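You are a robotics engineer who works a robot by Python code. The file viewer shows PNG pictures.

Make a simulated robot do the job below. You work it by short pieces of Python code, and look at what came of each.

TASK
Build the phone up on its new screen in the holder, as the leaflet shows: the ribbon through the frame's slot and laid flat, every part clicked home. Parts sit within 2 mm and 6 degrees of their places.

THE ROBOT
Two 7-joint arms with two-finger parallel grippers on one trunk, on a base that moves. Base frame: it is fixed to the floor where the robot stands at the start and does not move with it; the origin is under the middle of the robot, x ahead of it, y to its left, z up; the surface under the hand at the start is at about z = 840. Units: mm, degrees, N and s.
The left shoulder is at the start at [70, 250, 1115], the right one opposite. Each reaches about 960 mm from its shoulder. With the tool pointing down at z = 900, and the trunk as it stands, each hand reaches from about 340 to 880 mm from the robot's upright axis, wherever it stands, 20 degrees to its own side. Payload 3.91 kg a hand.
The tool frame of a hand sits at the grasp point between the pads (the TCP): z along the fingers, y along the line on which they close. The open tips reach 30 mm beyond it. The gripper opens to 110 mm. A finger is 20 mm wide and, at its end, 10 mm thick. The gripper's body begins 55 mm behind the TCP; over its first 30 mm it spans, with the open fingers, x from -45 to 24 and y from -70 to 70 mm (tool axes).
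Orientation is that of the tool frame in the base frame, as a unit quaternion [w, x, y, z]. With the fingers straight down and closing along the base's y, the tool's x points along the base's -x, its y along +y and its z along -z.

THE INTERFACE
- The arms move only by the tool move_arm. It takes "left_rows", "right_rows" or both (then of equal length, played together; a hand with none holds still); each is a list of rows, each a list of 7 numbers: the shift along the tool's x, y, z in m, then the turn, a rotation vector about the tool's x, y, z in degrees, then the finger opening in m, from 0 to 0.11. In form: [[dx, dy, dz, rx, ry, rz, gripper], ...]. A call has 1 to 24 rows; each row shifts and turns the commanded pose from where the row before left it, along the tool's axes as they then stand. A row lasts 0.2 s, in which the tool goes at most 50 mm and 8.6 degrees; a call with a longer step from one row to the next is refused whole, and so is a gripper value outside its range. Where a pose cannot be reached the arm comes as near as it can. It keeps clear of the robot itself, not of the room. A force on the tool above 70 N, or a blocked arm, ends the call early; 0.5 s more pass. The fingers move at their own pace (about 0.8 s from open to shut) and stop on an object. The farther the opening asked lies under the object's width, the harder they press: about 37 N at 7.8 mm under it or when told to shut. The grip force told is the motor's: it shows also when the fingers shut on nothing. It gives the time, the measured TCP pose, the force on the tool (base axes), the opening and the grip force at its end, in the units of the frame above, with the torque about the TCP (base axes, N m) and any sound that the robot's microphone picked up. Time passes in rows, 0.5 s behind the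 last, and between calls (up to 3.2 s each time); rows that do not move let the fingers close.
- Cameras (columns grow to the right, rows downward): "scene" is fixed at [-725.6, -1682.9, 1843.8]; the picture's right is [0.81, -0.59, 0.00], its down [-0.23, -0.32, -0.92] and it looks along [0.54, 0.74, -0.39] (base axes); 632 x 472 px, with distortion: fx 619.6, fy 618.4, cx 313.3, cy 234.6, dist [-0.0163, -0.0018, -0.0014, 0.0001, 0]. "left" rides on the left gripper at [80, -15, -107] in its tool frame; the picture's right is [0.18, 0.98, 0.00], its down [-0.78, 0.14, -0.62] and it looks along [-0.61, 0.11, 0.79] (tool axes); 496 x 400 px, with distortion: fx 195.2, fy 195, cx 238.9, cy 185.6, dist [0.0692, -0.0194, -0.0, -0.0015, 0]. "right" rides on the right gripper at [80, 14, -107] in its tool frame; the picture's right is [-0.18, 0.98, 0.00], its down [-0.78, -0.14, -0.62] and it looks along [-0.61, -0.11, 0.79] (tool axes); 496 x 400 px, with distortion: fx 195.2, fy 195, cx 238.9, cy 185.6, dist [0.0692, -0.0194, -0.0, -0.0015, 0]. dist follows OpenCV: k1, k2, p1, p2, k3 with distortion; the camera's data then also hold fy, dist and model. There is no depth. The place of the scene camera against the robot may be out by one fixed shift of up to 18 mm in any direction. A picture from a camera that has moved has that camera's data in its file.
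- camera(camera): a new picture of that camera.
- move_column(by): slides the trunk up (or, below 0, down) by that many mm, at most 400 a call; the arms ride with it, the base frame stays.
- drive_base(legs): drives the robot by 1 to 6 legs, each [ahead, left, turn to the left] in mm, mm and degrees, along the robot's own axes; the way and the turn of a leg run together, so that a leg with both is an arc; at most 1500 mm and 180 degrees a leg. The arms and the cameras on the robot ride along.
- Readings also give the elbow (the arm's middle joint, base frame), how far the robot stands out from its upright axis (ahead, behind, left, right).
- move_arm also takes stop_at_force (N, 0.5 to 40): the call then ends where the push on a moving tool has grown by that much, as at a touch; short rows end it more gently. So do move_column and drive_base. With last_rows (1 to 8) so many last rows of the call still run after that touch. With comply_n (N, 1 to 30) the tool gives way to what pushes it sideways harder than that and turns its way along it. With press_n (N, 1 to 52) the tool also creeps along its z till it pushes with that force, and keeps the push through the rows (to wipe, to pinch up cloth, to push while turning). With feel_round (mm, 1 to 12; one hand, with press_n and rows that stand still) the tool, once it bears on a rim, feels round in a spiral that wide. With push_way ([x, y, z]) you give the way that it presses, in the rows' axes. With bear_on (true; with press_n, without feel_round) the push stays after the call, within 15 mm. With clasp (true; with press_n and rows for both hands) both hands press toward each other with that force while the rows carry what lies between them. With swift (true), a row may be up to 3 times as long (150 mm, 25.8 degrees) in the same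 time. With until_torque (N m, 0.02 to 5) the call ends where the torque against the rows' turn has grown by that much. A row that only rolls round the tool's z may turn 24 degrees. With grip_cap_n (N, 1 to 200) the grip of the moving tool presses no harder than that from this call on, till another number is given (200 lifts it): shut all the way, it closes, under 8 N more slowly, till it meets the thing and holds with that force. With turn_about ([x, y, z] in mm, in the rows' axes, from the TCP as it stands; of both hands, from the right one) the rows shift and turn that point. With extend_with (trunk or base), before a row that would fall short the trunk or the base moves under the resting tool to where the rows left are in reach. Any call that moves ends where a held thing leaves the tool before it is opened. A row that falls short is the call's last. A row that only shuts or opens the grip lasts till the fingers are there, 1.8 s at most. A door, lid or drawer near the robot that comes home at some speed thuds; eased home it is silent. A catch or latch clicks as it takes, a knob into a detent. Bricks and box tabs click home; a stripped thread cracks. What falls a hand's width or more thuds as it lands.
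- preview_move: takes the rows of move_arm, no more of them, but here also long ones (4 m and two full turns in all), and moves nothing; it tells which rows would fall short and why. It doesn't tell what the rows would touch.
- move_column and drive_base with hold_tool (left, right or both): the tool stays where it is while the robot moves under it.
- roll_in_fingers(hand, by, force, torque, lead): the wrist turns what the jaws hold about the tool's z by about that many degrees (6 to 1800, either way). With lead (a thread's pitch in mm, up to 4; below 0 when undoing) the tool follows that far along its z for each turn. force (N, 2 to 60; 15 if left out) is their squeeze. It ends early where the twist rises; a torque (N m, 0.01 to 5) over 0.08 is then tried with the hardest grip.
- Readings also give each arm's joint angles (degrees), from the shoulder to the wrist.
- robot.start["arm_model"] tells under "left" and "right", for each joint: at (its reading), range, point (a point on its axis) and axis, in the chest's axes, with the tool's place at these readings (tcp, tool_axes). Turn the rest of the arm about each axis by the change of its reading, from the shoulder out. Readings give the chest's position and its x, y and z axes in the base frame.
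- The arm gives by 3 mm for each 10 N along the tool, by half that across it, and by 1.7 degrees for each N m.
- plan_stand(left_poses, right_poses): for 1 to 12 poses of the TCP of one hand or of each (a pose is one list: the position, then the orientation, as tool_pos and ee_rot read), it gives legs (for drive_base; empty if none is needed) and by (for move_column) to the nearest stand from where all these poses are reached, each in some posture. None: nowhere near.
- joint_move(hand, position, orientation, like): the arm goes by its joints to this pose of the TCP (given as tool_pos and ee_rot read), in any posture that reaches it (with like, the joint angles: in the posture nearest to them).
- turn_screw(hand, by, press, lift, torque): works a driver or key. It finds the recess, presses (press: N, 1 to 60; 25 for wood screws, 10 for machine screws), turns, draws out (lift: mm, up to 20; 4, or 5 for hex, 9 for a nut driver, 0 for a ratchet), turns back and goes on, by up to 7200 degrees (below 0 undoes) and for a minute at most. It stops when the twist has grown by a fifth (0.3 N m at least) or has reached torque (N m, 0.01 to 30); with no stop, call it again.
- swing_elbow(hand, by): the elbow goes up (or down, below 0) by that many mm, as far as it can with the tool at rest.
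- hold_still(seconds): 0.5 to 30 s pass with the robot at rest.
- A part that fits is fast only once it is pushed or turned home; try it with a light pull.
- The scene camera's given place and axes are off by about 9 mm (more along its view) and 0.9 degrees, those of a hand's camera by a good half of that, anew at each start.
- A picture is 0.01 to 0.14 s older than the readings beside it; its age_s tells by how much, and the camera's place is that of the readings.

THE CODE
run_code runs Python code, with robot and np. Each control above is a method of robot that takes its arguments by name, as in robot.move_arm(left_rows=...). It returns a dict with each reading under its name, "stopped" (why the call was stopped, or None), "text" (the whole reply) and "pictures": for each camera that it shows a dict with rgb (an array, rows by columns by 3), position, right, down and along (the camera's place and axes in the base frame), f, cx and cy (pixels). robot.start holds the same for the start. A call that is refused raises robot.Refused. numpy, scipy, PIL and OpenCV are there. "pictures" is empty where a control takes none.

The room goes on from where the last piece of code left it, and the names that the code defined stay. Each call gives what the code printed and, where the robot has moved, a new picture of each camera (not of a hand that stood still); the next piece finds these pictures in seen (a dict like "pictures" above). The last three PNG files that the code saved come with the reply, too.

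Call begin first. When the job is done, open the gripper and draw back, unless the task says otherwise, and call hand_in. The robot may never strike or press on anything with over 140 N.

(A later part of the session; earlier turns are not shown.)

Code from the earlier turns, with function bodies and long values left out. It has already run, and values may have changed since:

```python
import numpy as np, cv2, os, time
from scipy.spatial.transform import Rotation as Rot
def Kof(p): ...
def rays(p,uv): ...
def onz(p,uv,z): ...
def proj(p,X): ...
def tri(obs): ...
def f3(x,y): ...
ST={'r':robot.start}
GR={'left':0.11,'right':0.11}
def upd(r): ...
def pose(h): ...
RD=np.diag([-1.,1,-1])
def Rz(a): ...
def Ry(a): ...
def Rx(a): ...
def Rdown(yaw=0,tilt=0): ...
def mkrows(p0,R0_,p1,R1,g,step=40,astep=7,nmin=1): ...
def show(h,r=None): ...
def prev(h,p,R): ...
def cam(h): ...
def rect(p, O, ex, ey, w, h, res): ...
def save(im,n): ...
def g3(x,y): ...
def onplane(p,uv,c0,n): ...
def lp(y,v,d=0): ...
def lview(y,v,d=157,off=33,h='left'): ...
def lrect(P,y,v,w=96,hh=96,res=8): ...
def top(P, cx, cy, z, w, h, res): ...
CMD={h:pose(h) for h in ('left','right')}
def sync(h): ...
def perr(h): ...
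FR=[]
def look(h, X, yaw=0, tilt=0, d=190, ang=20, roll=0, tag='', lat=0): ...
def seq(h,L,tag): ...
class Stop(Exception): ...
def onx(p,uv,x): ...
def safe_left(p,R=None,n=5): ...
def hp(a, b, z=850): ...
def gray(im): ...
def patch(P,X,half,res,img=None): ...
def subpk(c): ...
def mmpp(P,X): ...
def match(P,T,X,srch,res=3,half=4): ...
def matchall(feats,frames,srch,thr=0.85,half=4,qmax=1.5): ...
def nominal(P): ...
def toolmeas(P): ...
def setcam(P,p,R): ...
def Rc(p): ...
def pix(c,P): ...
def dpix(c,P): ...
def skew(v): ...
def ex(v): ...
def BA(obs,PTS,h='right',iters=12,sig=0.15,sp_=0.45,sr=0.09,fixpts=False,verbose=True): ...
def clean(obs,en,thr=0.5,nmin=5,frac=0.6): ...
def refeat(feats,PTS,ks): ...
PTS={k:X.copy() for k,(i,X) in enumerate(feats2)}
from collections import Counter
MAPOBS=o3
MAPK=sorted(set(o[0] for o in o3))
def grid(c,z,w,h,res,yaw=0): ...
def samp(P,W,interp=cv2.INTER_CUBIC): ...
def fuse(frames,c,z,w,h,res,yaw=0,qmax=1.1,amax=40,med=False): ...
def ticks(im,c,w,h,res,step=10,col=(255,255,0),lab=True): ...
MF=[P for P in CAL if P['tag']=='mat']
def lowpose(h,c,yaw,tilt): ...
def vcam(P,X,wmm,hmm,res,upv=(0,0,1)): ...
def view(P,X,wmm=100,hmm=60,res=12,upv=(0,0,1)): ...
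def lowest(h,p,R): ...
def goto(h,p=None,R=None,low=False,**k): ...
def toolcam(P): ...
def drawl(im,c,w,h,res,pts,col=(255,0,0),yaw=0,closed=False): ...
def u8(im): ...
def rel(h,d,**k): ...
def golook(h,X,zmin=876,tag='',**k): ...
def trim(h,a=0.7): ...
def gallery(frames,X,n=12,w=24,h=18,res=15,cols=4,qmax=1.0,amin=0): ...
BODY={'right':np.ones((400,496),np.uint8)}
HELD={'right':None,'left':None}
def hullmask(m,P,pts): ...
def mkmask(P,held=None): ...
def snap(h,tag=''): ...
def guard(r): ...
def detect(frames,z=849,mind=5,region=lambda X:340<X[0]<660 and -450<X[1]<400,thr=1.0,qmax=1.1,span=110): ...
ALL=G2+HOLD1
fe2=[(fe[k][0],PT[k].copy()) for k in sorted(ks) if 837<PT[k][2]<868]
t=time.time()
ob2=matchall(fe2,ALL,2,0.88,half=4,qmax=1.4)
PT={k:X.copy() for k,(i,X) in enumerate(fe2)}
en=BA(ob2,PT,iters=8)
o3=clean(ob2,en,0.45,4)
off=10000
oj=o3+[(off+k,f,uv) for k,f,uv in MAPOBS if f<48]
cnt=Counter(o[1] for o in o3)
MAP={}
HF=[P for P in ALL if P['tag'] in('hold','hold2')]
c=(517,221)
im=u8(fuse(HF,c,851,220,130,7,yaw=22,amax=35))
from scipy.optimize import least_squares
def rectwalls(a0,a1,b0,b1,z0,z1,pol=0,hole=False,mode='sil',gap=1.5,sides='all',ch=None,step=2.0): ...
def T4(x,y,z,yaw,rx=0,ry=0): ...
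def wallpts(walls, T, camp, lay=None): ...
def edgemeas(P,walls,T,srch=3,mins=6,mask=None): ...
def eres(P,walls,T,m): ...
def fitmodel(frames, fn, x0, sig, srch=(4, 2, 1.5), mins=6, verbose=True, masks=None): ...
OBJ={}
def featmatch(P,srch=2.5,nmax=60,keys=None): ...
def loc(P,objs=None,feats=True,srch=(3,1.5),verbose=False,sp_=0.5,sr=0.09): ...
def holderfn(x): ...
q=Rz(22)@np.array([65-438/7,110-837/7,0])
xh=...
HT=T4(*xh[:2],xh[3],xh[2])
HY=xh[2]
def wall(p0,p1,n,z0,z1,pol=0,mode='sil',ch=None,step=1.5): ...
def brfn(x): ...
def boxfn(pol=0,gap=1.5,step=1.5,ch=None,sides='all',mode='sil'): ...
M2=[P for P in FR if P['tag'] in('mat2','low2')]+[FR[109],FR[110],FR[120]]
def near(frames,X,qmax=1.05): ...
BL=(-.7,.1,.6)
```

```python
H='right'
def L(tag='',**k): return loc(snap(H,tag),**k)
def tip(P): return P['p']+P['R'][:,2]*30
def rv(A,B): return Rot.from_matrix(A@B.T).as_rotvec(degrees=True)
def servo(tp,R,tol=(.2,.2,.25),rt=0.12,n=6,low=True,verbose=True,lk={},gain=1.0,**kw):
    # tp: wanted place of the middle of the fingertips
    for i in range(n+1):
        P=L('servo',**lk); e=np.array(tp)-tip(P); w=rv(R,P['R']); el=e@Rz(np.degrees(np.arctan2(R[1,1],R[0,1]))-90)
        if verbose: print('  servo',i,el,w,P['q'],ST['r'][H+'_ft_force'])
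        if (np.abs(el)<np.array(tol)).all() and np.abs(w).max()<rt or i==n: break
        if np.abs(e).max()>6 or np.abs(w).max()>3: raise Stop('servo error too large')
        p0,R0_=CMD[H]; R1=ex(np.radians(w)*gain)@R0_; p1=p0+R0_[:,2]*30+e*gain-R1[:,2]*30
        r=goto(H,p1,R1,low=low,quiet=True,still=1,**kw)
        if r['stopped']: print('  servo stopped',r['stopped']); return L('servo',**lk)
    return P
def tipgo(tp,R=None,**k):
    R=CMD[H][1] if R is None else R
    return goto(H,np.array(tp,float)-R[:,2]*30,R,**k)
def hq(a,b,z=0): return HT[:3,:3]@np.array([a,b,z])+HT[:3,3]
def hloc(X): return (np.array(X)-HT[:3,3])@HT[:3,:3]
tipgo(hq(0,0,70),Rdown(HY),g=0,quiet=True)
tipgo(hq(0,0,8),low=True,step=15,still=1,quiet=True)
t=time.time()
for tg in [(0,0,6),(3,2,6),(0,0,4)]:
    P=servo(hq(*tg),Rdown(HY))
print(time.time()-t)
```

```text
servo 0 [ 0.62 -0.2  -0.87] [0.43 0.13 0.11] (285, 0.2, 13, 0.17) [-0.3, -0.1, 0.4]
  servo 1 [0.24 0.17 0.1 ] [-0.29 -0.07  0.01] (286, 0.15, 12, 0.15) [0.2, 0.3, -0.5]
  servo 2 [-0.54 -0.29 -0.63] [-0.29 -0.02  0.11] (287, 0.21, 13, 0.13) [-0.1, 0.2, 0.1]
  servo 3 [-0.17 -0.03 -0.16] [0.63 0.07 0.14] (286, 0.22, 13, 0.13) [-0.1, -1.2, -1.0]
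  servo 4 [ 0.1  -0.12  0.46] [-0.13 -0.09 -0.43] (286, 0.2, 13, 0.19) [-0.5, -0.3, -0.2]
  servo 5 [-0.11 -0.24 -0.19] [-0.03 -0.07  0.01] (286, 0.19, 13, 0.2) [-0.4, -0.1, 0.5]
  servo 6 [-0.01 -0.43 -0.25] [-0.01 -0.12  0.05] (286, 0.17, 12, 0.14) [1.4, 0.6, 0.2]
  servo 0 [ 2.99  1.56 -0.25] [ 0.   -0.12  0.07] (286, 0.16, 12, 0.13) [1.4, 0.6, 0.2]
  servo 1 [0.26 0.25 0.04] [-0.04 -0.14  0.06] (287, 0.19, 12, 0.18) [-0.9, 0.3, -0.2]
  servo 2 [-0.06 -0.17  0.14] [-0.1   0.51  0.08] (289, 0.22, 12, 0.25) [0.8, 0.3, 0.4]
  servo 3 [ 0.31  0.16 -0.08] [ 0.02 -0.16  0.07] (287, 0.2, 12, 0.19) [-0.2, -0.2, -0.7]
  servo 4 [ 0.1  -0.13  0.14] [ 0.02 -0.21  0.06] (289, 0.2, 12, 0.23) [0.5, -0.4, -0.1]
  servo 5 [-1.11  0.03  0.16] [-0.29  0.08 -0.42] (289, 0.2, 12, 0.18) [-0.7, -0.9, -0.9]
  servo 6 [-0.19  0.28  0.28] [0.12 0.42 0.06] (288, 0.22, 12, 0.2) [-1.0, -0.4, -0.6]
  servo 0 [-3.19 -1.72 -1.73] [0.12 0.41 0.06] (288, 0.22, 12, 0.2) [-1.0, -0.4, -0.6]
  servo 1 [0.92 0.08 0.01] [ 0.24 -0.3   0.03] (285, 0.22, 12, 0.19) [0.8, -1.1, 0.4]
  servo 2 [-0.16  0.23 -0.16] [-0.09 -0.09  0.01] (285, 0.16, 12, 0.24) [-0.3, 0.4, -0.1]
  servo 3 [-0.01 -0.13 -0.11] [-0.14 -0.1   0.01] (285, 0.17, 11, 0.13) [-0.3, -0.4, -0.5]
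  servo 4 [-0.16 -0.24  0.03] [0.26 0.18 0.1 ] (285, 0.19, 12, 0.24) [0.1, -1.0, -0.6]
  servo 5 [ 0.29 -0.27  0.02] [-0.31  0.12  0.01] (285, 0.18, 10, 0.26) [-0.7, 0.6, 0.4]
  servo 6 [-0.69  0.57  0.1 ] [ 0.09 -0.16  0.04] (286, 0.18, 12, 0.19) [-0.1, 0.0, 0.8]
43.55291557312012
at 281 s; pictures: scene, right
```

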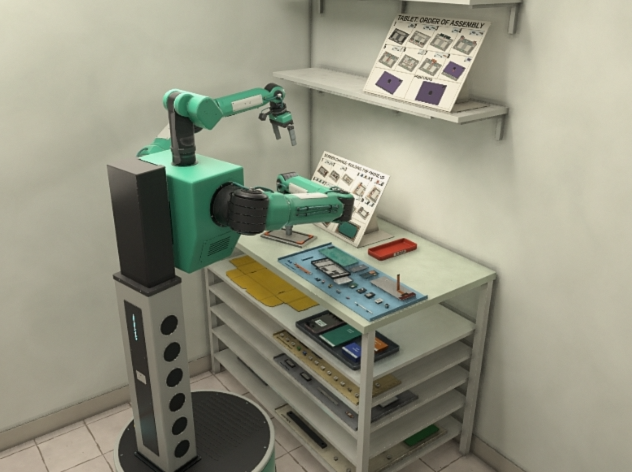

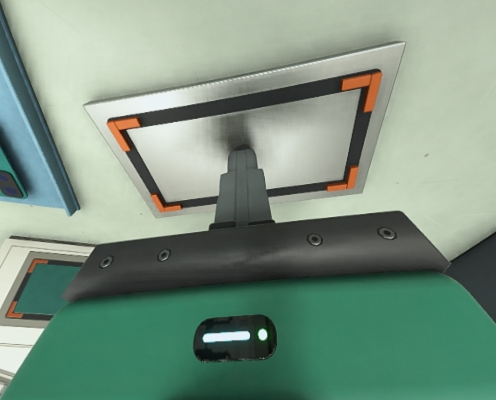

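```python
def servo(tp,R,tol=(.2,.2,.25),rt=(.45,.45,.3),n=7,low=True,verbose=True,lk={},gain=0.85,off=(0,0,0),**kw):
    # tp: wanted place of the tool-fixed point 'off' (x ahead, y left, z up from the middle of the fingertips)
    o=RD@np.array(off,float)+[0,0,30]; Y=Rz(np.degrees(np.arctan2(R[1,1],R[0,1]))-90); log=[]
    for i in range(n+1):
        P=L('servo',**lk); e=np.array(tp)-(P['p']+P['R']@o); w=rv(R,P['R']); el=e@Y; wl=w@Y
        log.append(np.r_[el,wl])
        if (np.abs(el)<np.array(tol)).all() and (np.abs(wl)<np.array(rt)).all() or i==n: break
        if np.abs(e).max()>7 or np.abs(w).max()>3: raise Stop('servo error too large %s'%log[-1])
        wl=np.where(np.abs(wl)>np.array(rt),wl*0.7,0); g=np.where(np.abs(el)>0.8,1.0,gain)
        p0,R0_=CMD[H]; R1=ex(np.radians(Y@wl))@R0_; p1=p0+R0_@o+Y@(el*g)-R1@o
        r=goto(H,p1,R1,low=low,quiet=True,**kw)
        if r['stopped']: print('  servo stopped',r['stopped']); P=L('servo',**lk); break
    if verbose>1: print(np.array(log))
    if verbose: print('  servo n',len(log),'err',log[-1],P['q'],'F',ST['r'][H+'_ft_force'])
    return P
for tg in [(3,2,6),(0,0,4),(-2,1,2.5)]:
    P=servo(hq(*tg),Rdown(HY),verbose=2)
r=rel(H,[0,0,-6],low=True,step=0.3,stop_at_force=2.5)
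for k in range(3):
    r=upd(robot.hold_still(seconds=1)); P=L(); print(hloc(tip(P)),rv(P['R'],Rdown(HY)),r['right_ft_force'],hloc(CMD[H][0])[2]-30)
    rel(H,[0,0,-1],low=True,step=0.5,quiet=True)
```

```text
[[ 2.31  2.57  2.1   0.03 -0.19  0.04]
 [ 0.63  0.22 -0.11 -0.   -0.18  0.03]
 [ 0.08 -0.01  0.46 -0.03 -0.13  0.02]
 [ 0.07 -0.2   0.06  0.03 -0.21  0.01]
 [-0.18 -0.37 -0.53  0.04 -0.21  0.02]
 [-0.19 -0.37 -0.52  0.03 -0.19  0.03]
 [-0.2   0.18  0.02  0.06 -0.19  0.03]]
  servo n 7 err [-0.2   0.18  0.02  0.06 -0.19  0.03] (287, 0.21, 12, 0.16) F [0.6, -0.1, -0.8]
[[-3.2  -1.82 -1.98  0.06 -0.2   0.03]
 [ 0.75 -0.08 -0.39  0.07 -0.25 -0.01]
 [-0.06  0.86  0.59  0.01 -0.27 -0.  ]
 [-0.28 -0.26 -0.    0.01 -0.21  0.04]
 [-0.16 -1.    0.1  -0.01 -0.22  0.03]
 [-0.09 -0.37  0.09  0.01 -0.23  0.02]
 [-0.02  0.69 -0.43  0.08 -0.25  0.03]
 [ 0.01  0.51 -0.37  0.06 -0.25  0.02]]
  servo n 8 err [ 0.01  0.51 -0.37  0.06 -0.25  0.02] (286, 0.18, 12, 0.17) F [0.2, 0.2, -0.1]
[[-2.    1.51 -1.86  0.05 -0.24  0.02]
 [ 0.72 -0.46  0.66 -0.02 -0.18 -0.02]
 [-0.17  0.26  0.48 -0.01 -0.23 -0.  ]
 [-0.52  0.06 -0.45 -0.   -0.22 -0.  ]
 [-0.07  0.06 -0.44 -0.04 -0.21 -0.02]
 [-0.18  0.18  0.35  0.01 -0.25  0.01]
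 [ 0.3   0.13  0.2   0.   -0.23 -0.03]
 [ 0.38  0.24 -0.21  0.04 -0.23 -0.01]]
  servo n 8 err [ 0.38  0.24 -0.21  0.04 -0.23 -0.01] (283, 0.16, 12, 0.17) F [-0.5, -0.3, 0.4]
right p [520.4 213.9 882.2] ypr [22.01  0.11  0.02] F [-1.1, -0.3, 0.5] w 0.0 gf 22.6 stop stopped in row 15 (right hand): the force on the tool changed by as much as was asked; the commanded pose now lies on the row's line, as far along as the tool got
[-2.09  1.33 -0.67] [-0.14  0.18 -0.01] [-0.3, 0.6, -0.5] -0.3381594810266506
[-2.03  1.28 -0.66] [-0.16  0.17 -0.02] [-1.3, -0.9, 2.7] -1.3381594810266506
[-2.02  1.3  -0.67] [-0.16  0.16 -0.02] [-1.3, -0.6, 4.5] -2.3381594810266506
at 299 s; pictures: scene, right
```

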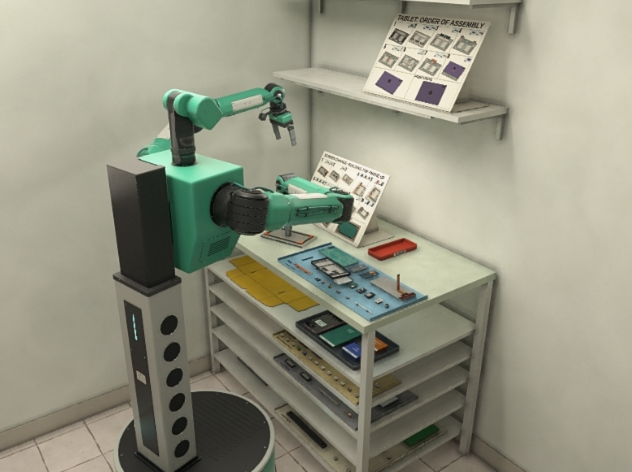

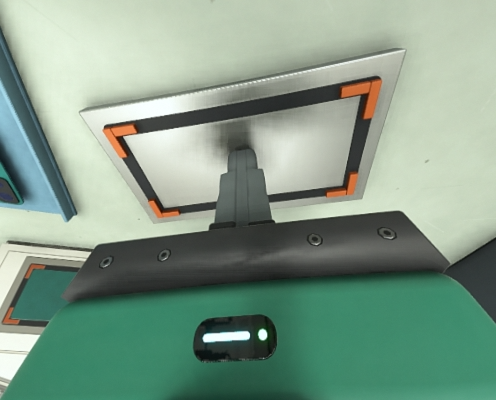

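```python
rel(H,[0,0,60],step=15,quiet=True)
TZ=29.35
def tip(P): return P['p']+P['R'][:,2]*TZ
def tipgo(tp,R=None,**k):
    R=CMD[H][1] if R is None else R
    return goto(H,np.array(tp,float)-R[:,2]*TZ,R,**k)
def servo(tp,R,tol=(.2,.2,.25),rt=(.45,.45,.3),n=10,low=True,verbose=True,lk={},gain=0.7,off=(0,0,0),**kw):
    o=RD@np.array(off,float)+[0,0,TZ]; Y=Rz(np.degrees(np.arctan2(R[1,1],R[0,1]))-90); log=[]
    for i in range(n+1):
        P=L('servo',**lk); e=np.array(tp)-(P['p']+P['R']@o); w=rv(R,P['R']); el=e@Y; wl=w@Y
        log.append(np.r_[el,wl])
        if (np.abs(el)<np.array(tol)).all() and (np.abs(wl)<np.array(rt)).all() or i==n: break
        if np.abs(e).max()>7 or np.abs(w).max()>3: raise Stop('servo error too large %s'%log[-1])
        wl=np.where(np.abs(wl)>np.array(rt),wl*0.7,0); g=np.where(np.abs(el)>1.0,0.92,gain)
        p0,R0_=CMD[H]; R1=ex(np.radians(Y@wl))@R0_; p1=p0+R0_@o+Y@(el*g)-R1@o
        r=goto(H,p1,R1,low=low,quiet=True,**kw)
        if r['stopped']: print('  servo stopped',r['stopped']); P=L('servo',**lk); break
    if verbose>1: print(np.array(log))
    if verbose: print('  servo n',len(log),'err',log[-1],P['q'],'F',ST['r'][H+'_ft_force'])
    return P
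def rectfn(pol=0,gap=1.2,step=1,ch=None,sides='all',mode='top'):
    def fn(x):
        X,Y,z,yaw,la,lb=x[:6]; rx,ry=(x[6:8] if len(x)>6 else (0,0))
        return rectwalls(-la/2,la/2,-lb/2,lb/2,0,0,pol=pol,gap=gap,step=step,ch=ch,sides=sides,mode=mode),T4(X,Y,z,yaw,rx,ry)
    return fn
print('riser frame'); fitmodel(near(M2,(469,11,851),1.2),rectfn(-1,1.5),[469.5,11,851,0,48,7.5],[2,2,2,2,2,2],srch=(2,1.5))
print('riser ear'); fitmodel(near(M2,(401,-138,851),1.2),rectfn(-1,1),[401.3,-138.3,851,0,10,6],[2,2,2,2,2,2],srch=(2,1.5))
print('screen top'); xs=fitmodel(near(M2,(565,-348,852),1.25),rectfn(1,9,2,BL,mode='back'),[564.56,-348.7,852.9,-.46,71.8,159.9],[2,2,2,2,2,2],srch=(2,1.5))
print('screen red'); xr=fitmodel(near(M2,(565,-420,852),1.4),rectfn(1,2,1),[564,-419.5,853,-.46,66,16],[2,2,2,2,2,2],srch=(3,1.5))
LOWF=[P for P in FR if P['tag'] in('oops','low')]
im=u8(rect(FR[96],(528.7,-260,920),(0,-1,0),(0,0,-1),180,80,8)); save(im,'a.png')
Po=[P for P in FR if P['tag']=='oops'][0]
save(rect(Po,(528,-330,865),(0,-1,0),(0,0,-1),100,25,15),'b.png')
```

```text
riser frame
fit [467.95   9.47 850.54   0.29  48.49   7.69] sd [0.04 0.01 0.03 0.06 0.09 0.03] n 928 med 0.11
riser ear
fit [ 401.16 -138.31  851.      0.26   10.11    6.01] sd [0.03 0.03 0.05 0.5  0.06 0.05] n 236 med 0.11
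screen top
fit [ 564.5  -348.67  852.93   -0.47   71.61  159.84] sd [0.04 0.05 0.09 0.04 0.09 0.11] n 491 med 0.11
screen red
fit [ 563.67 -419.28  853.43   -0.47   66.07   16.67] sd [0.15 0.11 0.21 0.14 0.21 0.09] n 186 med 0.07
at 300 s; pictures: scene, right, a.png, b.png
```

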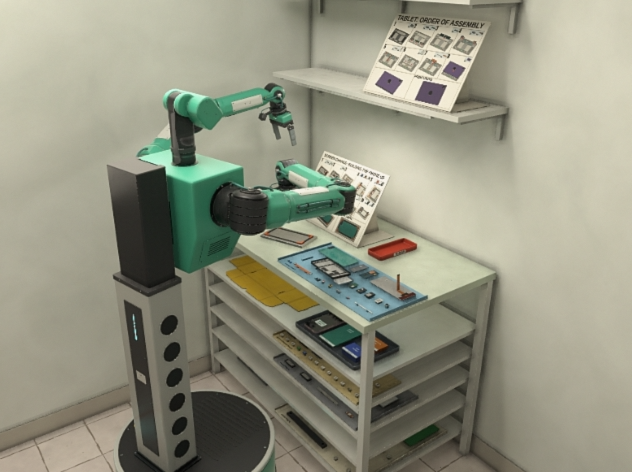

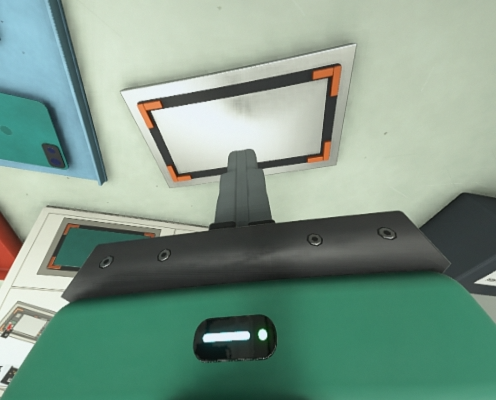

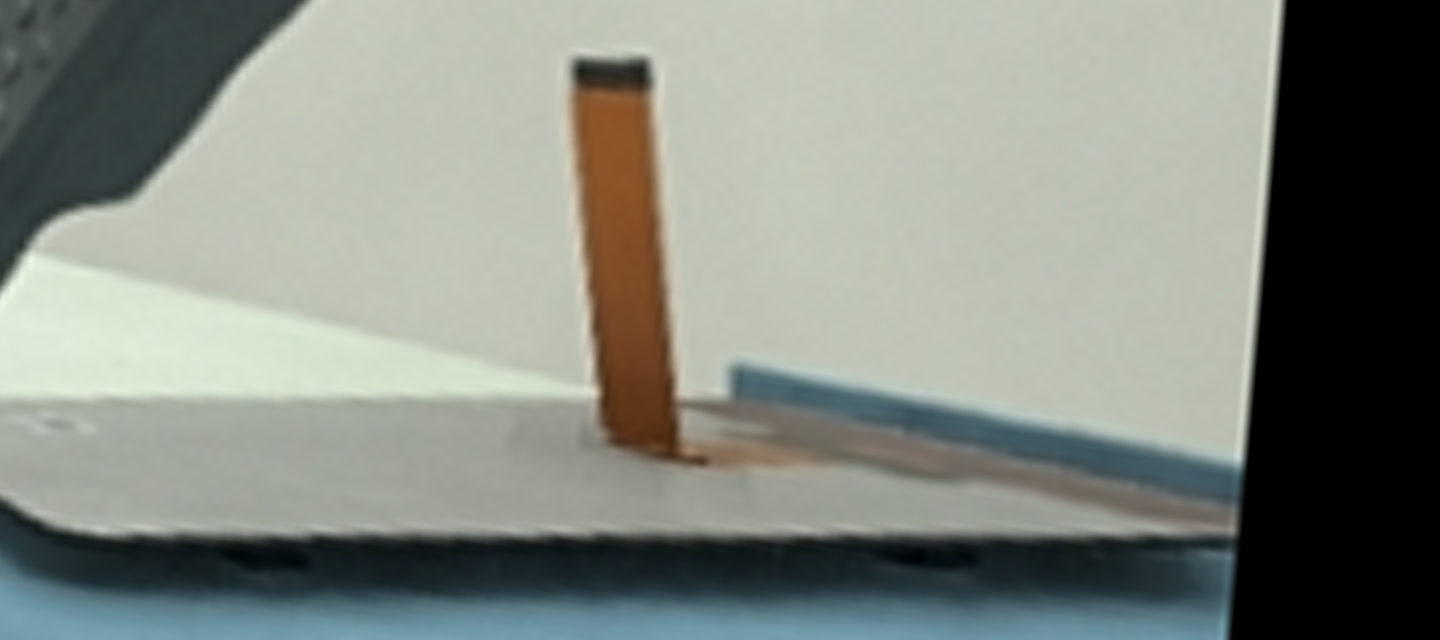

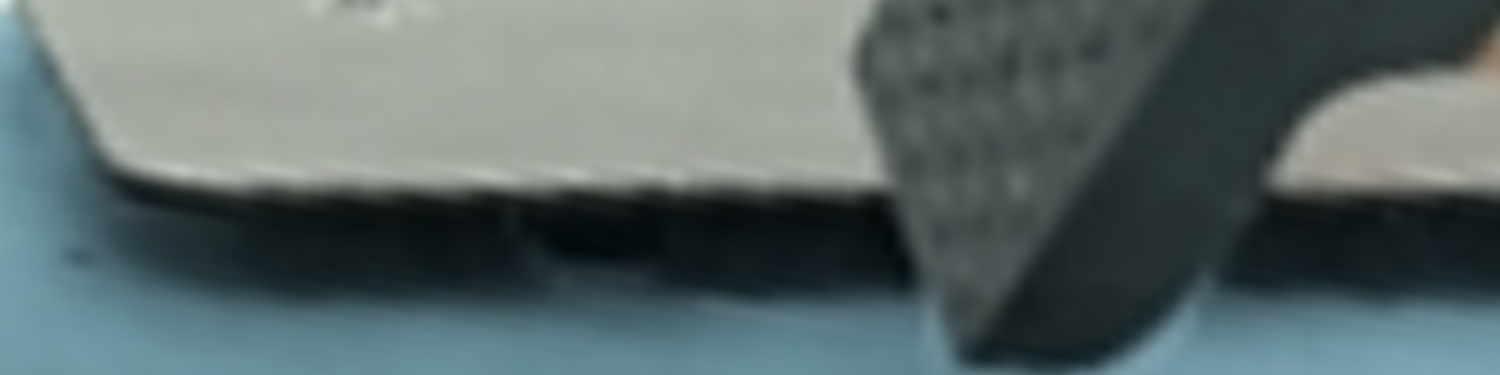

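```python
Rs=Rdown(xs[3]-90)
tipgo([520,0,950],Rdown(-45),g=88,quiet=True)
tipgo([xs[0],xs[1],950],Rs,quiet=True); trim(H,.5)
tipgo([xs[0],xs[1],862],low=True,step=20,quiet=True)
P=servo([xs[0],xs[1],858],Rs,tol=(1,1,1),lk=dict(objs=[]))
P=servo([xs[0],xs[1],855],Rs,tol=(1,1,1),lk=dict(objs=[]))
P=servo([xs[0],xs[1],851.2],Rs,tol=(.5,.4,.15),rt=(.3,.3,.3),lk=dict(objs=[]),verbose=2); print(P['sd'])
def overlay(P,c,z,w,h,res,yaw,polys):
    im=u8(samp(P,grid(c,z,w,h,res,yaw))[0])
    for pts,col in polys:
        pts=np.array(pts,float); pts=onz(P,proj(P,pts),z); drawl(im,c,w,h,res,pts,col,yaw,True)
    return im
def rpoly(T,a0,a1,b0,b1,z=0): return np.array([(a0,b0,z),(a0,b1,z),(a1,b1,z),(a1,b0,z)])@T[:3,:3].T+T[:3,3]
save(overlay(P,xs[:2],853,180,100,8,0,[(rpoly(T4(*xs[:4]),-35.8,35.8,-80,80),(255,0,0))]),'a.png')
```

```text
servo n 4 err [ 0.06  0.2   0.15  0.05 -0.05 -0.01] (0, 0, 23, 0.09) F [-1.0, 0.6, -0.2]
  servo n 2 err [ 0.18 -0.09 -0.68  0.07 -0.02  0.23] (0, 0, 23, 0.07) F [-0.4, -0.7, 0.0]
[[ 0.18 -0.14 -4.54  0.07 -0.02  0.23]
 [-0.75  0.09 -0.11  0.13 -0.06  0.23]
 [ 0.02 -0.54  0.54  0.11 -0.02  0.19]
 [ 0.19 -0.18  0.22  0.04 -0.04  0.18]
 [ 0.02  0.12 -0.02  0.09 -0.05  0.23]]
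  servo n 5 err [ 0.02  0.12 -0.02  0.09 -0.05  0.23] (0, 0, 24, 0.11) F [-0.4, 1.2, 0.7]
[0.06 0.05 0.15]
at 310 s; pictures: scene, right, a.png
```

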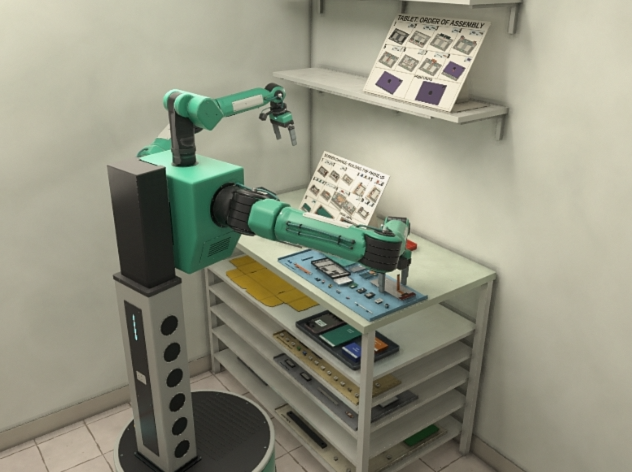

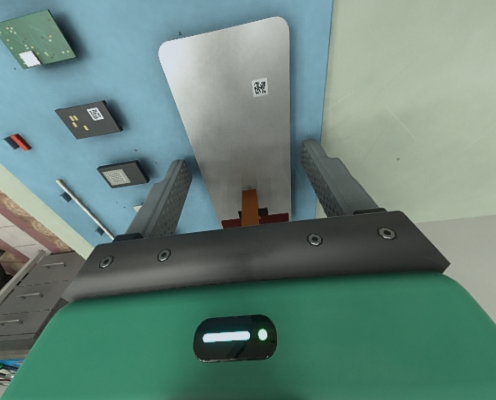

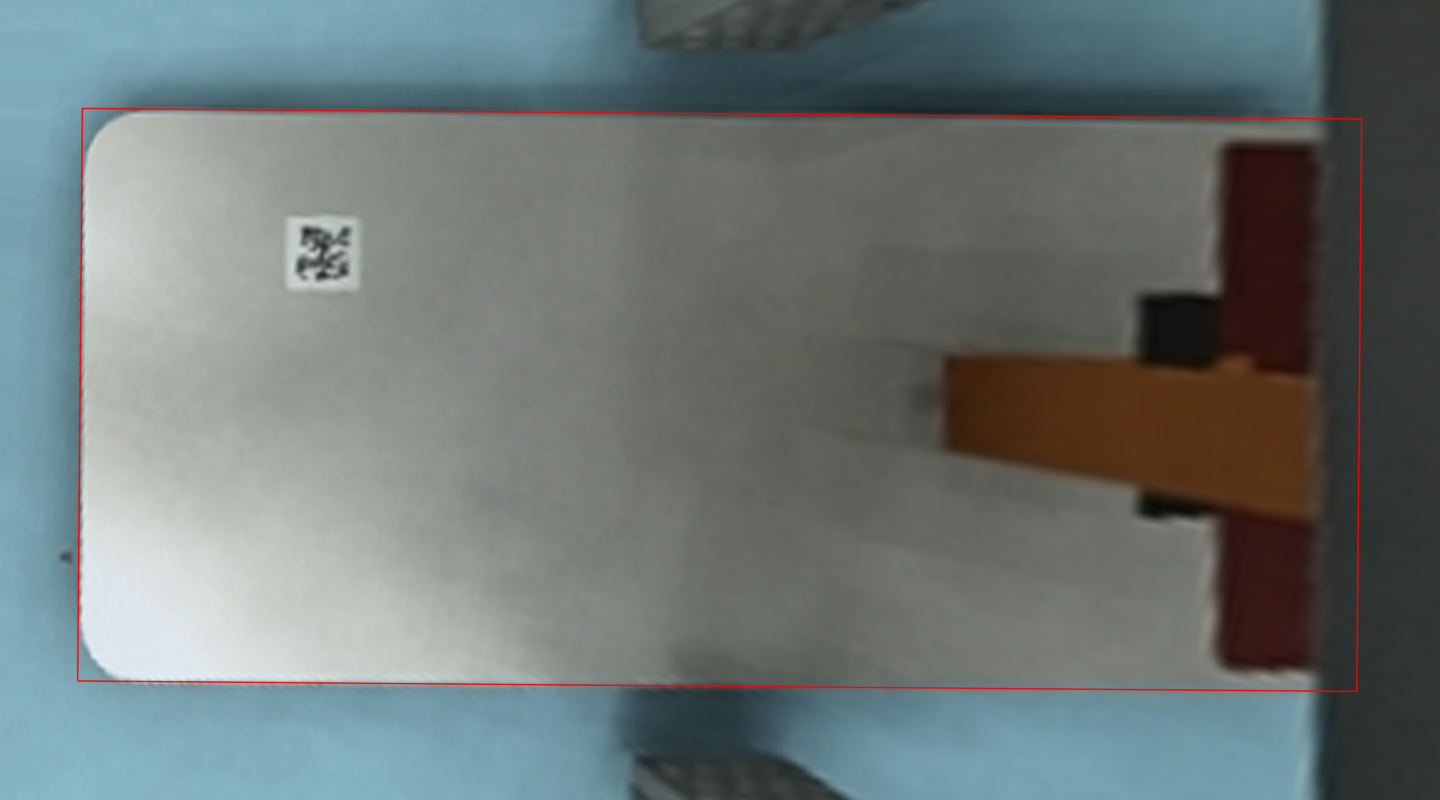

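```python
def grip(g,cap=None,still=1,quiet=False):
    GR[H]=g/1000; kw={} if cap is None else dict(grip_cap_n=cap)
    r=upd(robot.move_arm(**{H+'_rows':[[0,0,0,0,0,0,GR[H]]]*(1+still)},**kw))
    for l in r['text'].split('\n'):
        if any(w in l.lower() for w in ('sound','click','heard','thud','crack')): print('   >>',l)
    if r['stopped']: print('STOPPED',r['stopped'])
    if not quiet: print('grip w',r[H+'_gripper_width'],'gf',r[H+'_grasp_force'],'F',r[H+'_ft_force'])
    return r
def tipframe(P):
    # picture with its camera given in the fingertip frame (x ahead, y left, z up, origin between the tips)
    Q=dict(P); setcam(Q,np.array([0,0,TZ]),RD.copy()); return Q
def Ttip(P):
    T=np.eye(4); T[:3,:3]=P['R']@RD; T[:3,3]=tip(P); return T
def unT(T):
    e=Rot.from_matrix(T[:3,:3]).as_euler('ZYX',degrees=True); return np.r_[T[:3,3],e[0],e[2],e[1]]
grip(76); grip(0,15,still=3)
P=L('held',objs=[]); print(tip(P)-[xs[0],xs[1],0],P['q'])
def scrfn(x):
    T=T4(*x[:4],x[4],x[5])
    return rectwalls(-35.8,35.8,-79.92,79.92,0,0,pol=1,gap=9,step=2,ch=BL,mode='top',sides=('a0','a1','b1'))+[wall((-31,-62.3),(-14,-62.3),(0,1),.3,.3,1,'top'),wall((14,-62.3),(31,-62.3),(0,1),.3,.3,1,'top')],T
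x0=unT(np.linalg.inv(Ttip(P))@T4(*xs[:4])); print(x0)
xi=fitmodel([tipframe(P)],scrfn,x0,[1,1,.1,1,.1,.1],srch=(2,1.5))
rel(H,[0,0,10],low=True,step=2)
P=L('held',objs=[]); xi2=fitmodel([tipframe(P)],scrfn,xi,[1,1,1,1,1,1],srch=(2,1.5))
r=upd(robot.hold_still(seconds=2)); print(r['right_ft_force'])
```

```text
grip w 75.9 gf 0.0 F [-0.2, 0.5, 0.2]
grip w 70.3 gf 14.2 F [0.1, 0.4, 0.7]
[  0.15   0.31 851.68] (0, 0, 24, 0.13)
[ 0.31 -0.14  1.24 90.12  0.14  0.07]
fit [ 0.33 -0.33  1.34 90.14  0.22  0.06] sd [0.03 0.04 0.07 0.04 0.07 0.09] n 142 med 0.08
right p [ 564.6 -348.8  891. ] ypr [-90.65  -0.08   0.08] F [-0.2, -1.3, -0.9] w 70.3 gf 14.6 stop None
fit [ 0.34 -0.34  1.41 90.14  0.26 -0.08] sd [0.03 0.05 0.09 0.04 0.09 0.26] n 153 med 0.08
[-0.1, -0.8, 0.2]
at 316 s; pictures: scene, right
```

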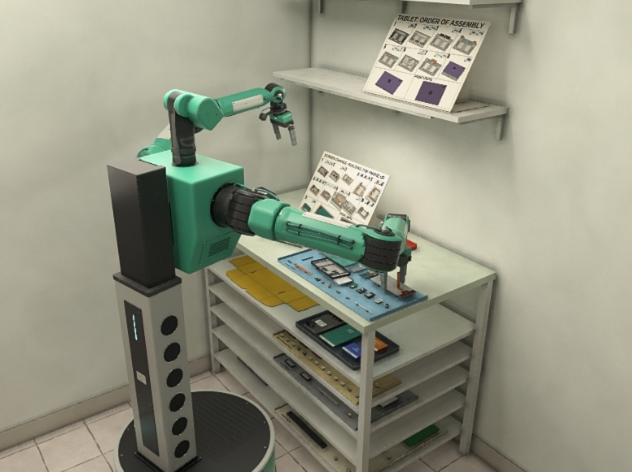

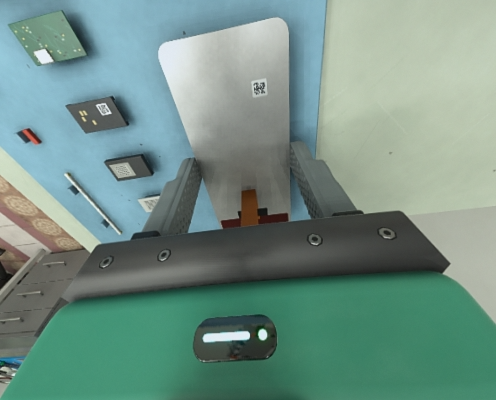

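```python
OBJ['hout']=(OBJ['holder'][0][4:],OBJ['holder'][1])
def boxpts(T,la,lb,z0,z1,m=1.0): return np.array([(sa*(la/2+m),sb*(lb/2+m),z-TZ) for sa in(-1,1) for sb in(-1,1) for z in(z0,z1)])@np.eye(3) if T is None else np.array([(sa*(la/2+m),sb*(lb/2+m),z) for sa in(-1,1) for sb in(-1,1) for z in(z0,z1)])@T[:3,:3].T+T[:3,3]-[0,0,TZ]
IN={}
def sethold(T,la,lb,z0,z1):
    IN['T']=T; HELD[H]=[boxpts(T,la,lb,z0,z1)]
def tipfor(Tobj):
    Tt=Tobj@np.linalg.inv(IN['T']); return Tt[:3,3],Tt[:3,:3]@RD
def objservo(Tobj,**k):
    tp,R=tipfor(Tobj); return servo(Tobj[:3,3],R,off=IN['T'][:3,3],**k)
def objgo(Tobj,**k):
    tp,R=tipfor(Tobj); return tipgo(tp,R,**k)
def objpose(P,ref=None): return unT(np.linalg.inv(HT if ref is None else ref)@Ttip(P)@IN['T'])
sethold(T4(.335,-.335,1.38,90.14,.24,0),71.6,159.84,-2.4,0)
for k in [k for k,m in MAP.items() if 527<m['X'][0]<602 and -431<m['X'][1]<-266]: del MAP[k]
rel(H,[0,0,45],step=8,quiet=True)
tipgo([540,-50,910],Rdown(-80),step=20,astep=3,quiet=True)
objgo(HT@T4(0,0,55,0),step=20,astep=3,quiet=True); trim(H,.5)
objgo(HT@T4(0,0,18,0),step=8,low=True)
LK=dict(objs=['hout'])
P=objservo(HT@T4(0,0,12,0),tol=(.5,.5,.6),rt=(.25,.25,.2),lk=LK,verbose=2); print(objpose(P),P['sd'])
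xi3=fitmodel([tipframe(P)],scrfn,xi2,[1,1,1,1,1,1],srch=(1.5,),masks=[BODY[H]])
```

```text
right p [522.5 212.3 901.4] ypr [-68.4   -0.41   0.  ] F [0.2, 0.6, -0.5] w 70.3 gf 14.1 stop None
Traceback (most recent call last):
  File "code52", line 21, in <module>
    P=objservo(HT@T4(0,0,12,0),tol=(.5,.5,.6),rt=(.25,.25,.2),lk=LK,verbose=2); print(objpose(P),P['sd'])
  File "code52", line 10, in objservo
    tp,R=tipfor(Tobj); return servo(Tobj[:3,3],R,off=IN['T'][:3,3],**k)
                              ~~~~~^^^^^^^^^^^^^^^^^^^^^^^^^^^^^^^^^^^^
  File "code49", line 14, in servo
    if np.abs(e).max()>7 or np.abs(w).max()>3: raise Stop('servo error too large %s'%log[-1])
                                               ^^^^^^^^^^^^^^^^^^^^^^^^^^^^^^^^^^^^^^^^^^^^^^
Stop: servo error too large [-0.94  0.4  -7.31 -0.07  0.19  0.22]
at 327 s; pictures: scene, right
```

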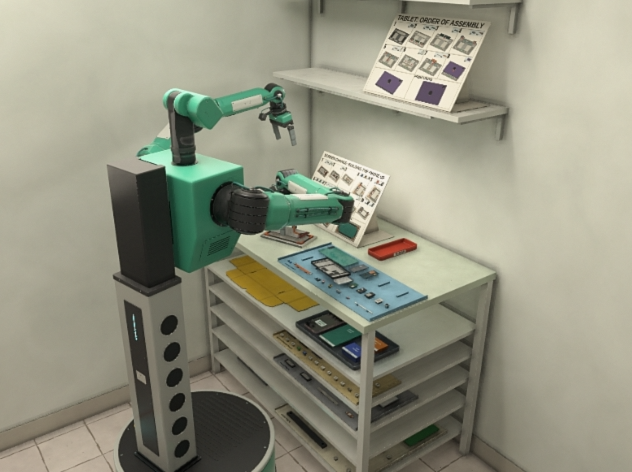

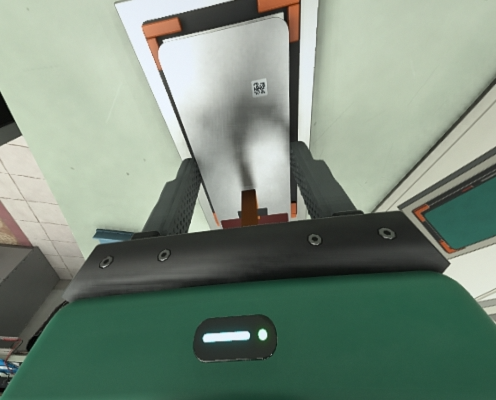

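```python
def brfn(x):
    ia,ib,h,ea,eb,ia0,ib0,ea0,eb0=x; W=[]; ch=(-.6,0,.6)
    for sa in(-1,1):
        for sb in(-1,1):
            for md,(A,B,EA,EB) in (('back',(ia,ib,ea,eb)),('front',(ia0,ib0,ea0,eb0))):
                W+=[wall((sa*A,sb*(eb+2)),(sa*A,sb*(ib-5)),(-sa,0),.9,h,1,md,ch),wall((sa*(ea+2),sb*B),(sa*(ia-5),sb*B),(0,-sb),.9,h,1,md,ch),
                wall((sa*(ia+1.8),sb*EB),(sa*(ia+4),sb*EB),(0,-sb),.9,h,1,md,ch,1),wall((sa*EA,sb*(ib+1.8)),(sa*EA,sb*(ib+4)),(-sa,0),.9,h,1,md,ch,1)]
    return W,HT
xb=fitmodel(HF,brfn,[38.1,82.7,5.1,22.3,66.7,38.1,82.7,22.3,66.7],[2]*9,srch=(2,1.5))
save(np.vstack([view(FR[115],hq(37,83,3),50,25,28),view(FR[114],hq(-37,-83,3),50,25,28)]),'a.png')
```

```text
fit [37.78 82.13  4.5  21.8  66.22 38.8  82.89 22.6  66.88] sd [0.03 0.05 0.06 0.04 0.05 0.04 0.04 0.05 0.04] n 1133 med 0.24
at 327 s; pictures: a.png
```

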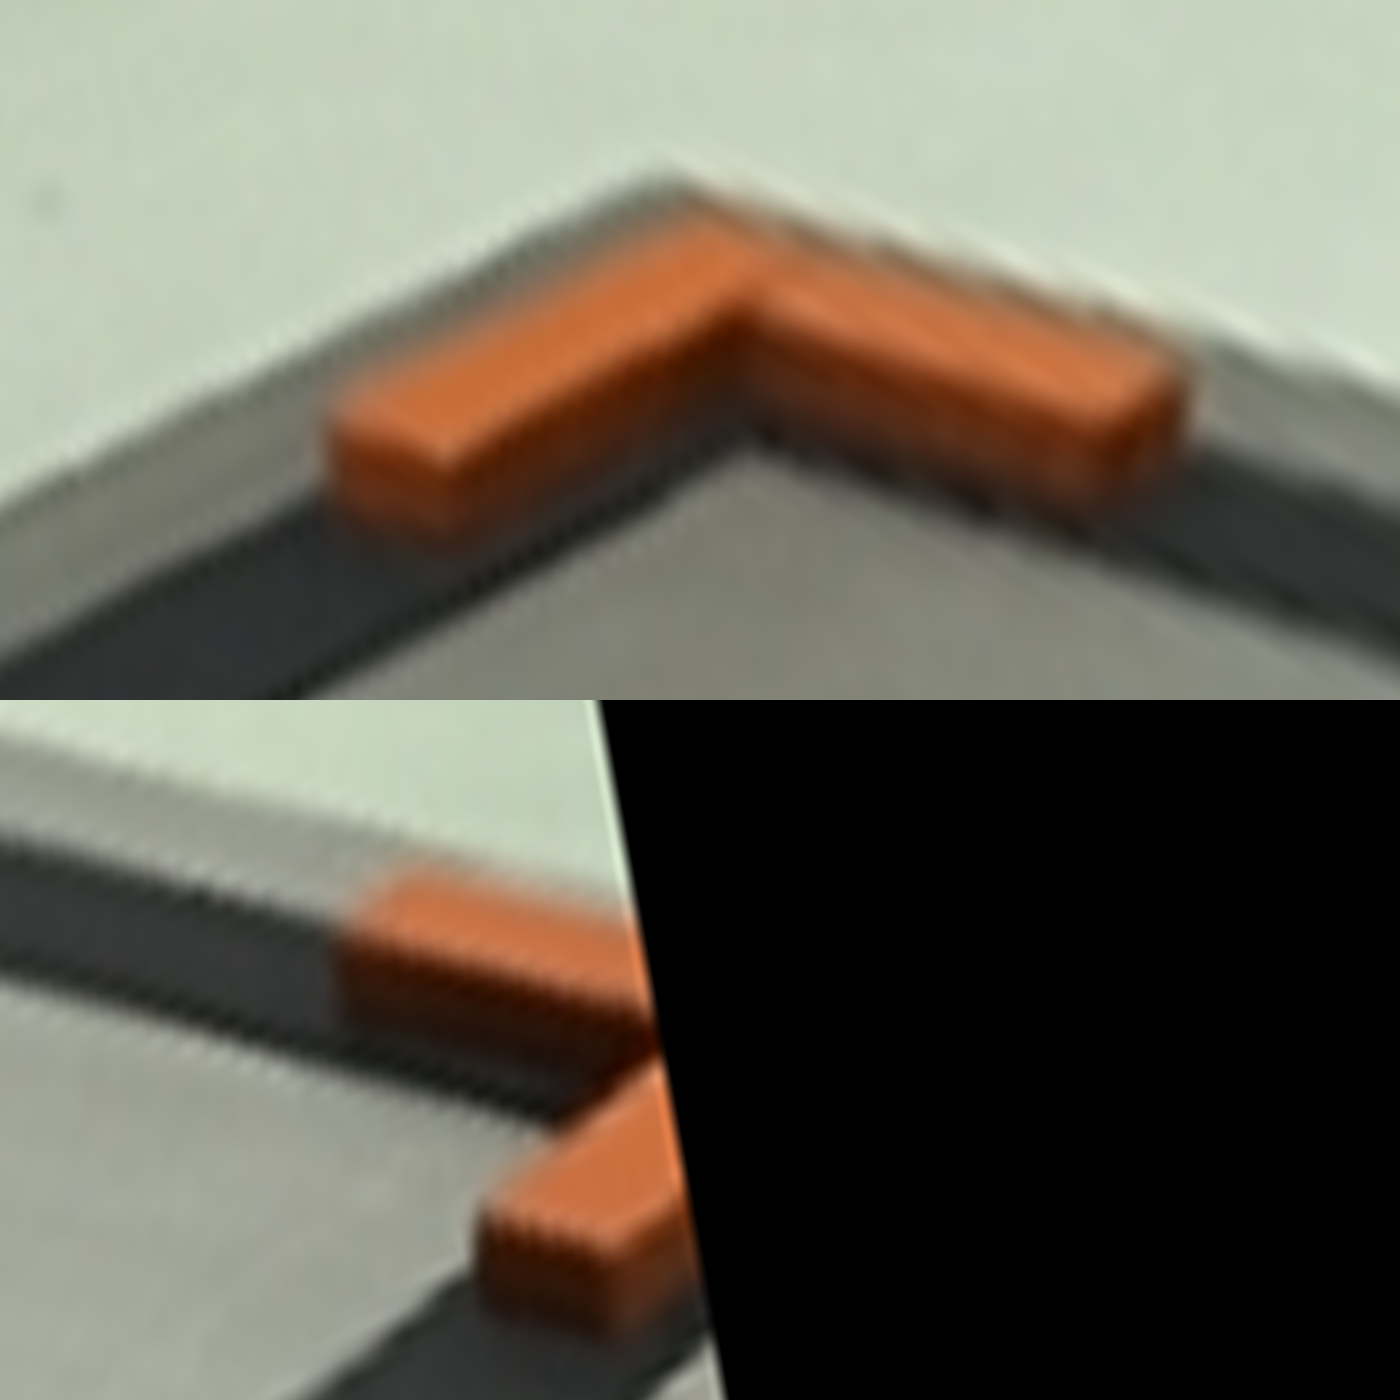

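```python
LU_=(.3,.59,.11)
def brfn(x):
    ia,ib,h,ea,eb=x; W=[]; ch=LU_
    for sa in(-1,1):
        for sb in(-1,1):
            W+=[wall((sa*ia,sb*(eb+2)),(sa*ia,sb*(ib-2)),(-sa,0),.9,h,-1,'top',ch),wall((sa*(ea+2),sb*ib),(sa*(ia-2),sb*ib),(0,-sb),.9,h,-1,'top',ch),
                wall((sa*(ia+1.5),sb*eb),(sa*(ia+4),sb*eb),(0,-sb),.9,h,-1,'top',ch,.8),wall((sa*ea,sb*(ib+1.5)),(sa*ea,sb*(ib+4)),(-sa,0),.9,h,-1,'top',ch,.8)]
    return W,HT
xb=fitmodel(HF,brfn,[38.1,82.5,4.5,22.1,66.5],[2]*5,srch=(2,1.5))
OBJ['br']=brfn(xb); LK=dict(objs=['hout','br'])
objgo(HT@T4(0,0,12,0),step=8,low=True,quiet=True)
P=objservo(HT@T4(0,0,10,0),tol=(.5,.5,.6),rt=(.25,.25,.2),lk=LK,verbose=2); print(objpose(P),P['sd'])
def scrfn2(x):
    T=T4(*x[:4],x[4],x[5])
    return rectwalls(-35.8,35.8,-79.92,79.92,0,0,pol=-1,gap=9,step=2,ch=LU_,mode='top',sides=('a0','a1','b1'))+[wall((-31,-62.3),(-14,-62.3),(0,1),.3,.3,1,'top'),wall((14,-62.3),(31,-62.3),(0,1),.3,.3,1,'top')],T
Pm=dict(P); mkmask(Pm)
xi3=fitmodel([tipframe(Pm)],scrfn2,xi2,[1,1,1,1,1,1],srch=(1.5,))
```

```text
fit [37.93 82.33  4.62 22.01 66.37] sd [0.02 0.02 0.02 0.02 0.02] n 1533 med 0.13
[[-0.21  0.08 -3.62  0.    0.16  0.18]
 [-0.8   0.27 -0.59  0.    0.24  0.18]
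 [ 0.35  0.42  1.06 -0.05  0.17  0.17]
 [ 0.04  0.13  0.1  -0.1   0.18  0.17]]
  servo n 4 err [ 0.04  0.13  0.1  -0.1   0.18  0.17] (136, 0.15, 0, 0) F [0.6, 0.5, -0.2]
[-0.13  0.04  9.9  -0.17 -0.18 -0.1 ] [0.07 0.05 0.13]
fit [ 0.2  -0.43  1.35 90.17  0.13 -0.16] sd [0.03 0.05 0.09 0.04 0.09 0.26] n 155 med 0.08
at 329 s; pictures: scene, right
```

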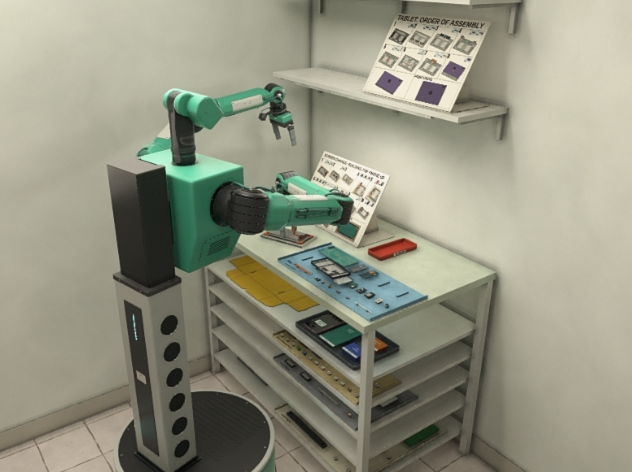

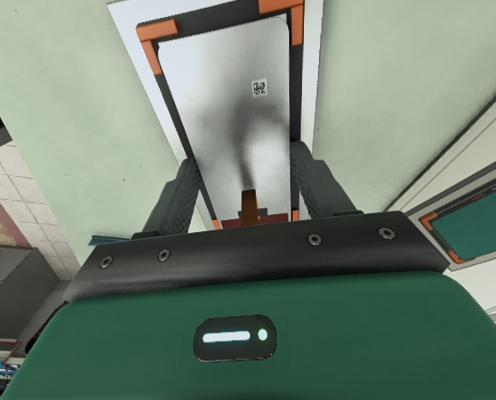

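```python
def fixyaw(Rt,tol=0.07,n=6,amp=1.5,lk={}):
    for i in range(n+1):
        P=L('servo',**lk); w=rv(Rt,P['R'])[2]; print('  yaw err %.2f'%w,end='')
        if abs(w)<tol or i==n: break
        p0,R0_=CMD[H]; R1=Rz(w*0.8)@R0_; Ra=Rz(amp)@R1
        rows=mkrows(p0,R0_,p0,Ra,GR[H])+[[0,0,0,0,0,0,GR[H]]]+mkrows(p0,Ra,p0,R1,GR[H],nmin=3)
        r=upd(robot.move_arm(**{H+'_rows':rows})); CMD[H]=(p0,R1)
    print(); return P
sethold(T4(.27,-.38,1.36,90.15,.18,0),71.6,159.84,-2.4,0)
P=fixyaw(tipfor(HT)[1],lk=LK)
P=objservo(HT@T4(0,0,6.5,0),tol=(.5,.5,.6),rt=(.3,.3,.3),lk=LK); print(objpose(P))
P=objservo(HT@T4(0,0,4.0,0),tol=(.15,.15,.35),rt=(.3,.3,.3),lk=LK,verbose=2,n=14); print(objpose(P))
```

```text
yaw err 0.16  yaw err -0.45  yaw err 0.05
  servo n 3 err [ 0.24  0.36 -0.25  0.27 -0.09  0.16] (127, 0.13, 0, 0) F [-1.2, 0.3, -0.4]
[-0.36  0.24  6.75 -0.16  0.09  0.27]
[[ 0.24  0.36 -2.76  0.27 -0.09  0.16]
 [ 0.08 -0.43 -0.74  0.28 -0.08  0.16]
 [-0.51 -0.07  0.56  0.24 -0.1   0.15]
 [ 0.1   0.12  0.64  0.28 -0.11  0.16]
 [ 0.38  0.07  0.34  0.3  -0.13  0.19]
 [ 0.11 -0.53 -0.39  0.26 -0.08  0.12]
 [-0.33 -0.48 -0.67  0.25 -0.09  0.14]
 [-0.1   0.47  0.39  0.21 -0.07  0.13]
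 [ 0.2   0.61  0.36  0.25 -0.08  0.12]
 [-0.25 -0.47  0.01  0.25 -0.07  0.12]
 [-0.   -0.69 -0.66  0.27 -0.08  0.14]
 [ 0.34  0.47  0.27  0.29 -0.05  0.11]
 [ 0.12  0.14  0.18  0.27 -0.12  0.18]]
  servo n 13 err [ 0.12  0.14  0.18  0.27 -0.12  0.18] (134, 0.16, 0, 0) F [-0.3, 0.6, -0.8]
[-0.14  0.12  3.82 -0.18  0.12  0.27]
at 338 s; pictures: scene, right
```

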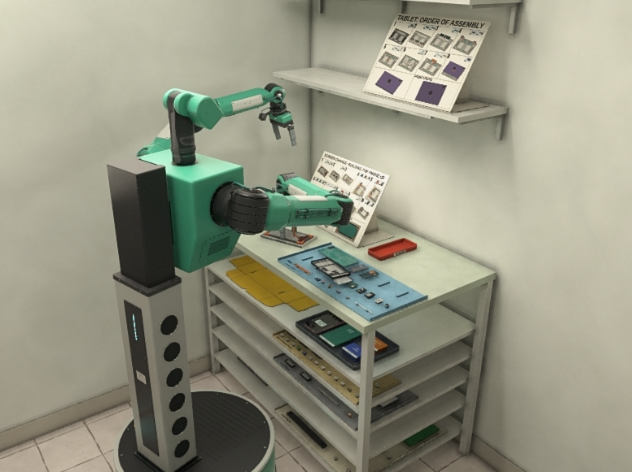

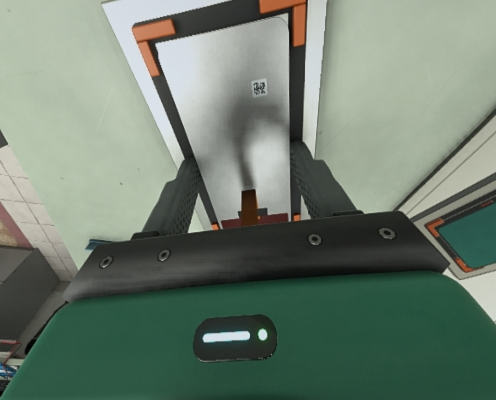

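```python
def tell(r):
    for l in r['text'].split('\n'):
        if any(w in l.lower() for w in ('sound','click','heard','thud','crack','microphone')): print('   >>',l)
def F(sec=1.0):
    r=upd(robot.hold_still(seconds=sec)); tell(r); return np.array(r[H+'_ft_force']),np.array(r[H+'_wrist_torque'])
for k in range(3):
    rel(H,[0,0,-1.0],low=True,step=0.3,quiet=True); f=F(); P=L(**LK); print(objpose(P),f)
```

```text
[-0.55  0.05  3.09 -0.12  0.06  0.21] (array([-0.6,  0.9,  1.1]), array([0.  , 0.01, 0.01]))
[-0.24  0.3   2.89 -0.14  0.04  0.22] (array([-0.4, -0.1, -0.2]), array([-0.03, -0.01, -0.01]))
[0.06 0.07 2.41 0.01 0.21 0.13] (array([-0.2,  1.8,  1.6]), array([ 0.06, -0.06,  0.1 ]))
at 344 s; pictures: scene
```

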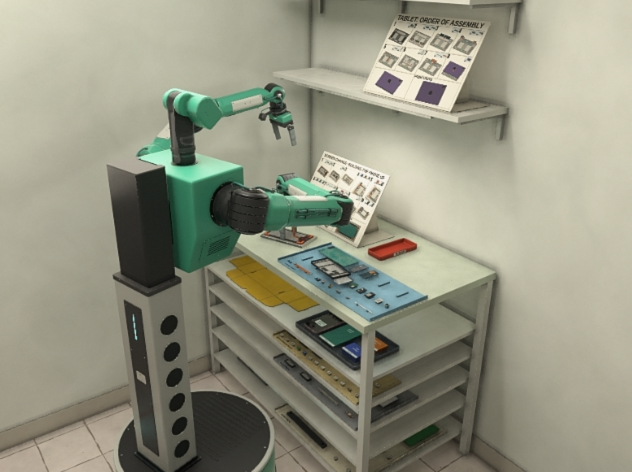

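```python
for k in range(2):
    rel(H,[0,0,-0.8],low=True,step=0.3,quiet=True); f=F(); P=L(**LK); print(objpose(P),f)
rel(H,[0,0,1.2],low=True,step=0.4,quiet=True)
grip(82); HELD[H]=None
rel(H,[0,0,8],low=True,step=2,quiet=True); rel(H,[0,0,72],step=15,quiet=True)
P=L('scr',**LK)
```

```text
[ 0.06  0.07  2.47 -0.12  0.14  0.11] (array([-1.7, -0.7,  3.8]), array([ 0.05, -0.07,  0.01]))
[-0.12 -0.14  2.46 -0.12  0.14 -0.  ] (array([-0.8,  0.3,  4.4]), array([ 0.12, -0.14,  0.01]))
grip w 81.6 gf 0.1 F [1.0, 0.8, 5.4]
at 352 s; pictures: scene, right
```

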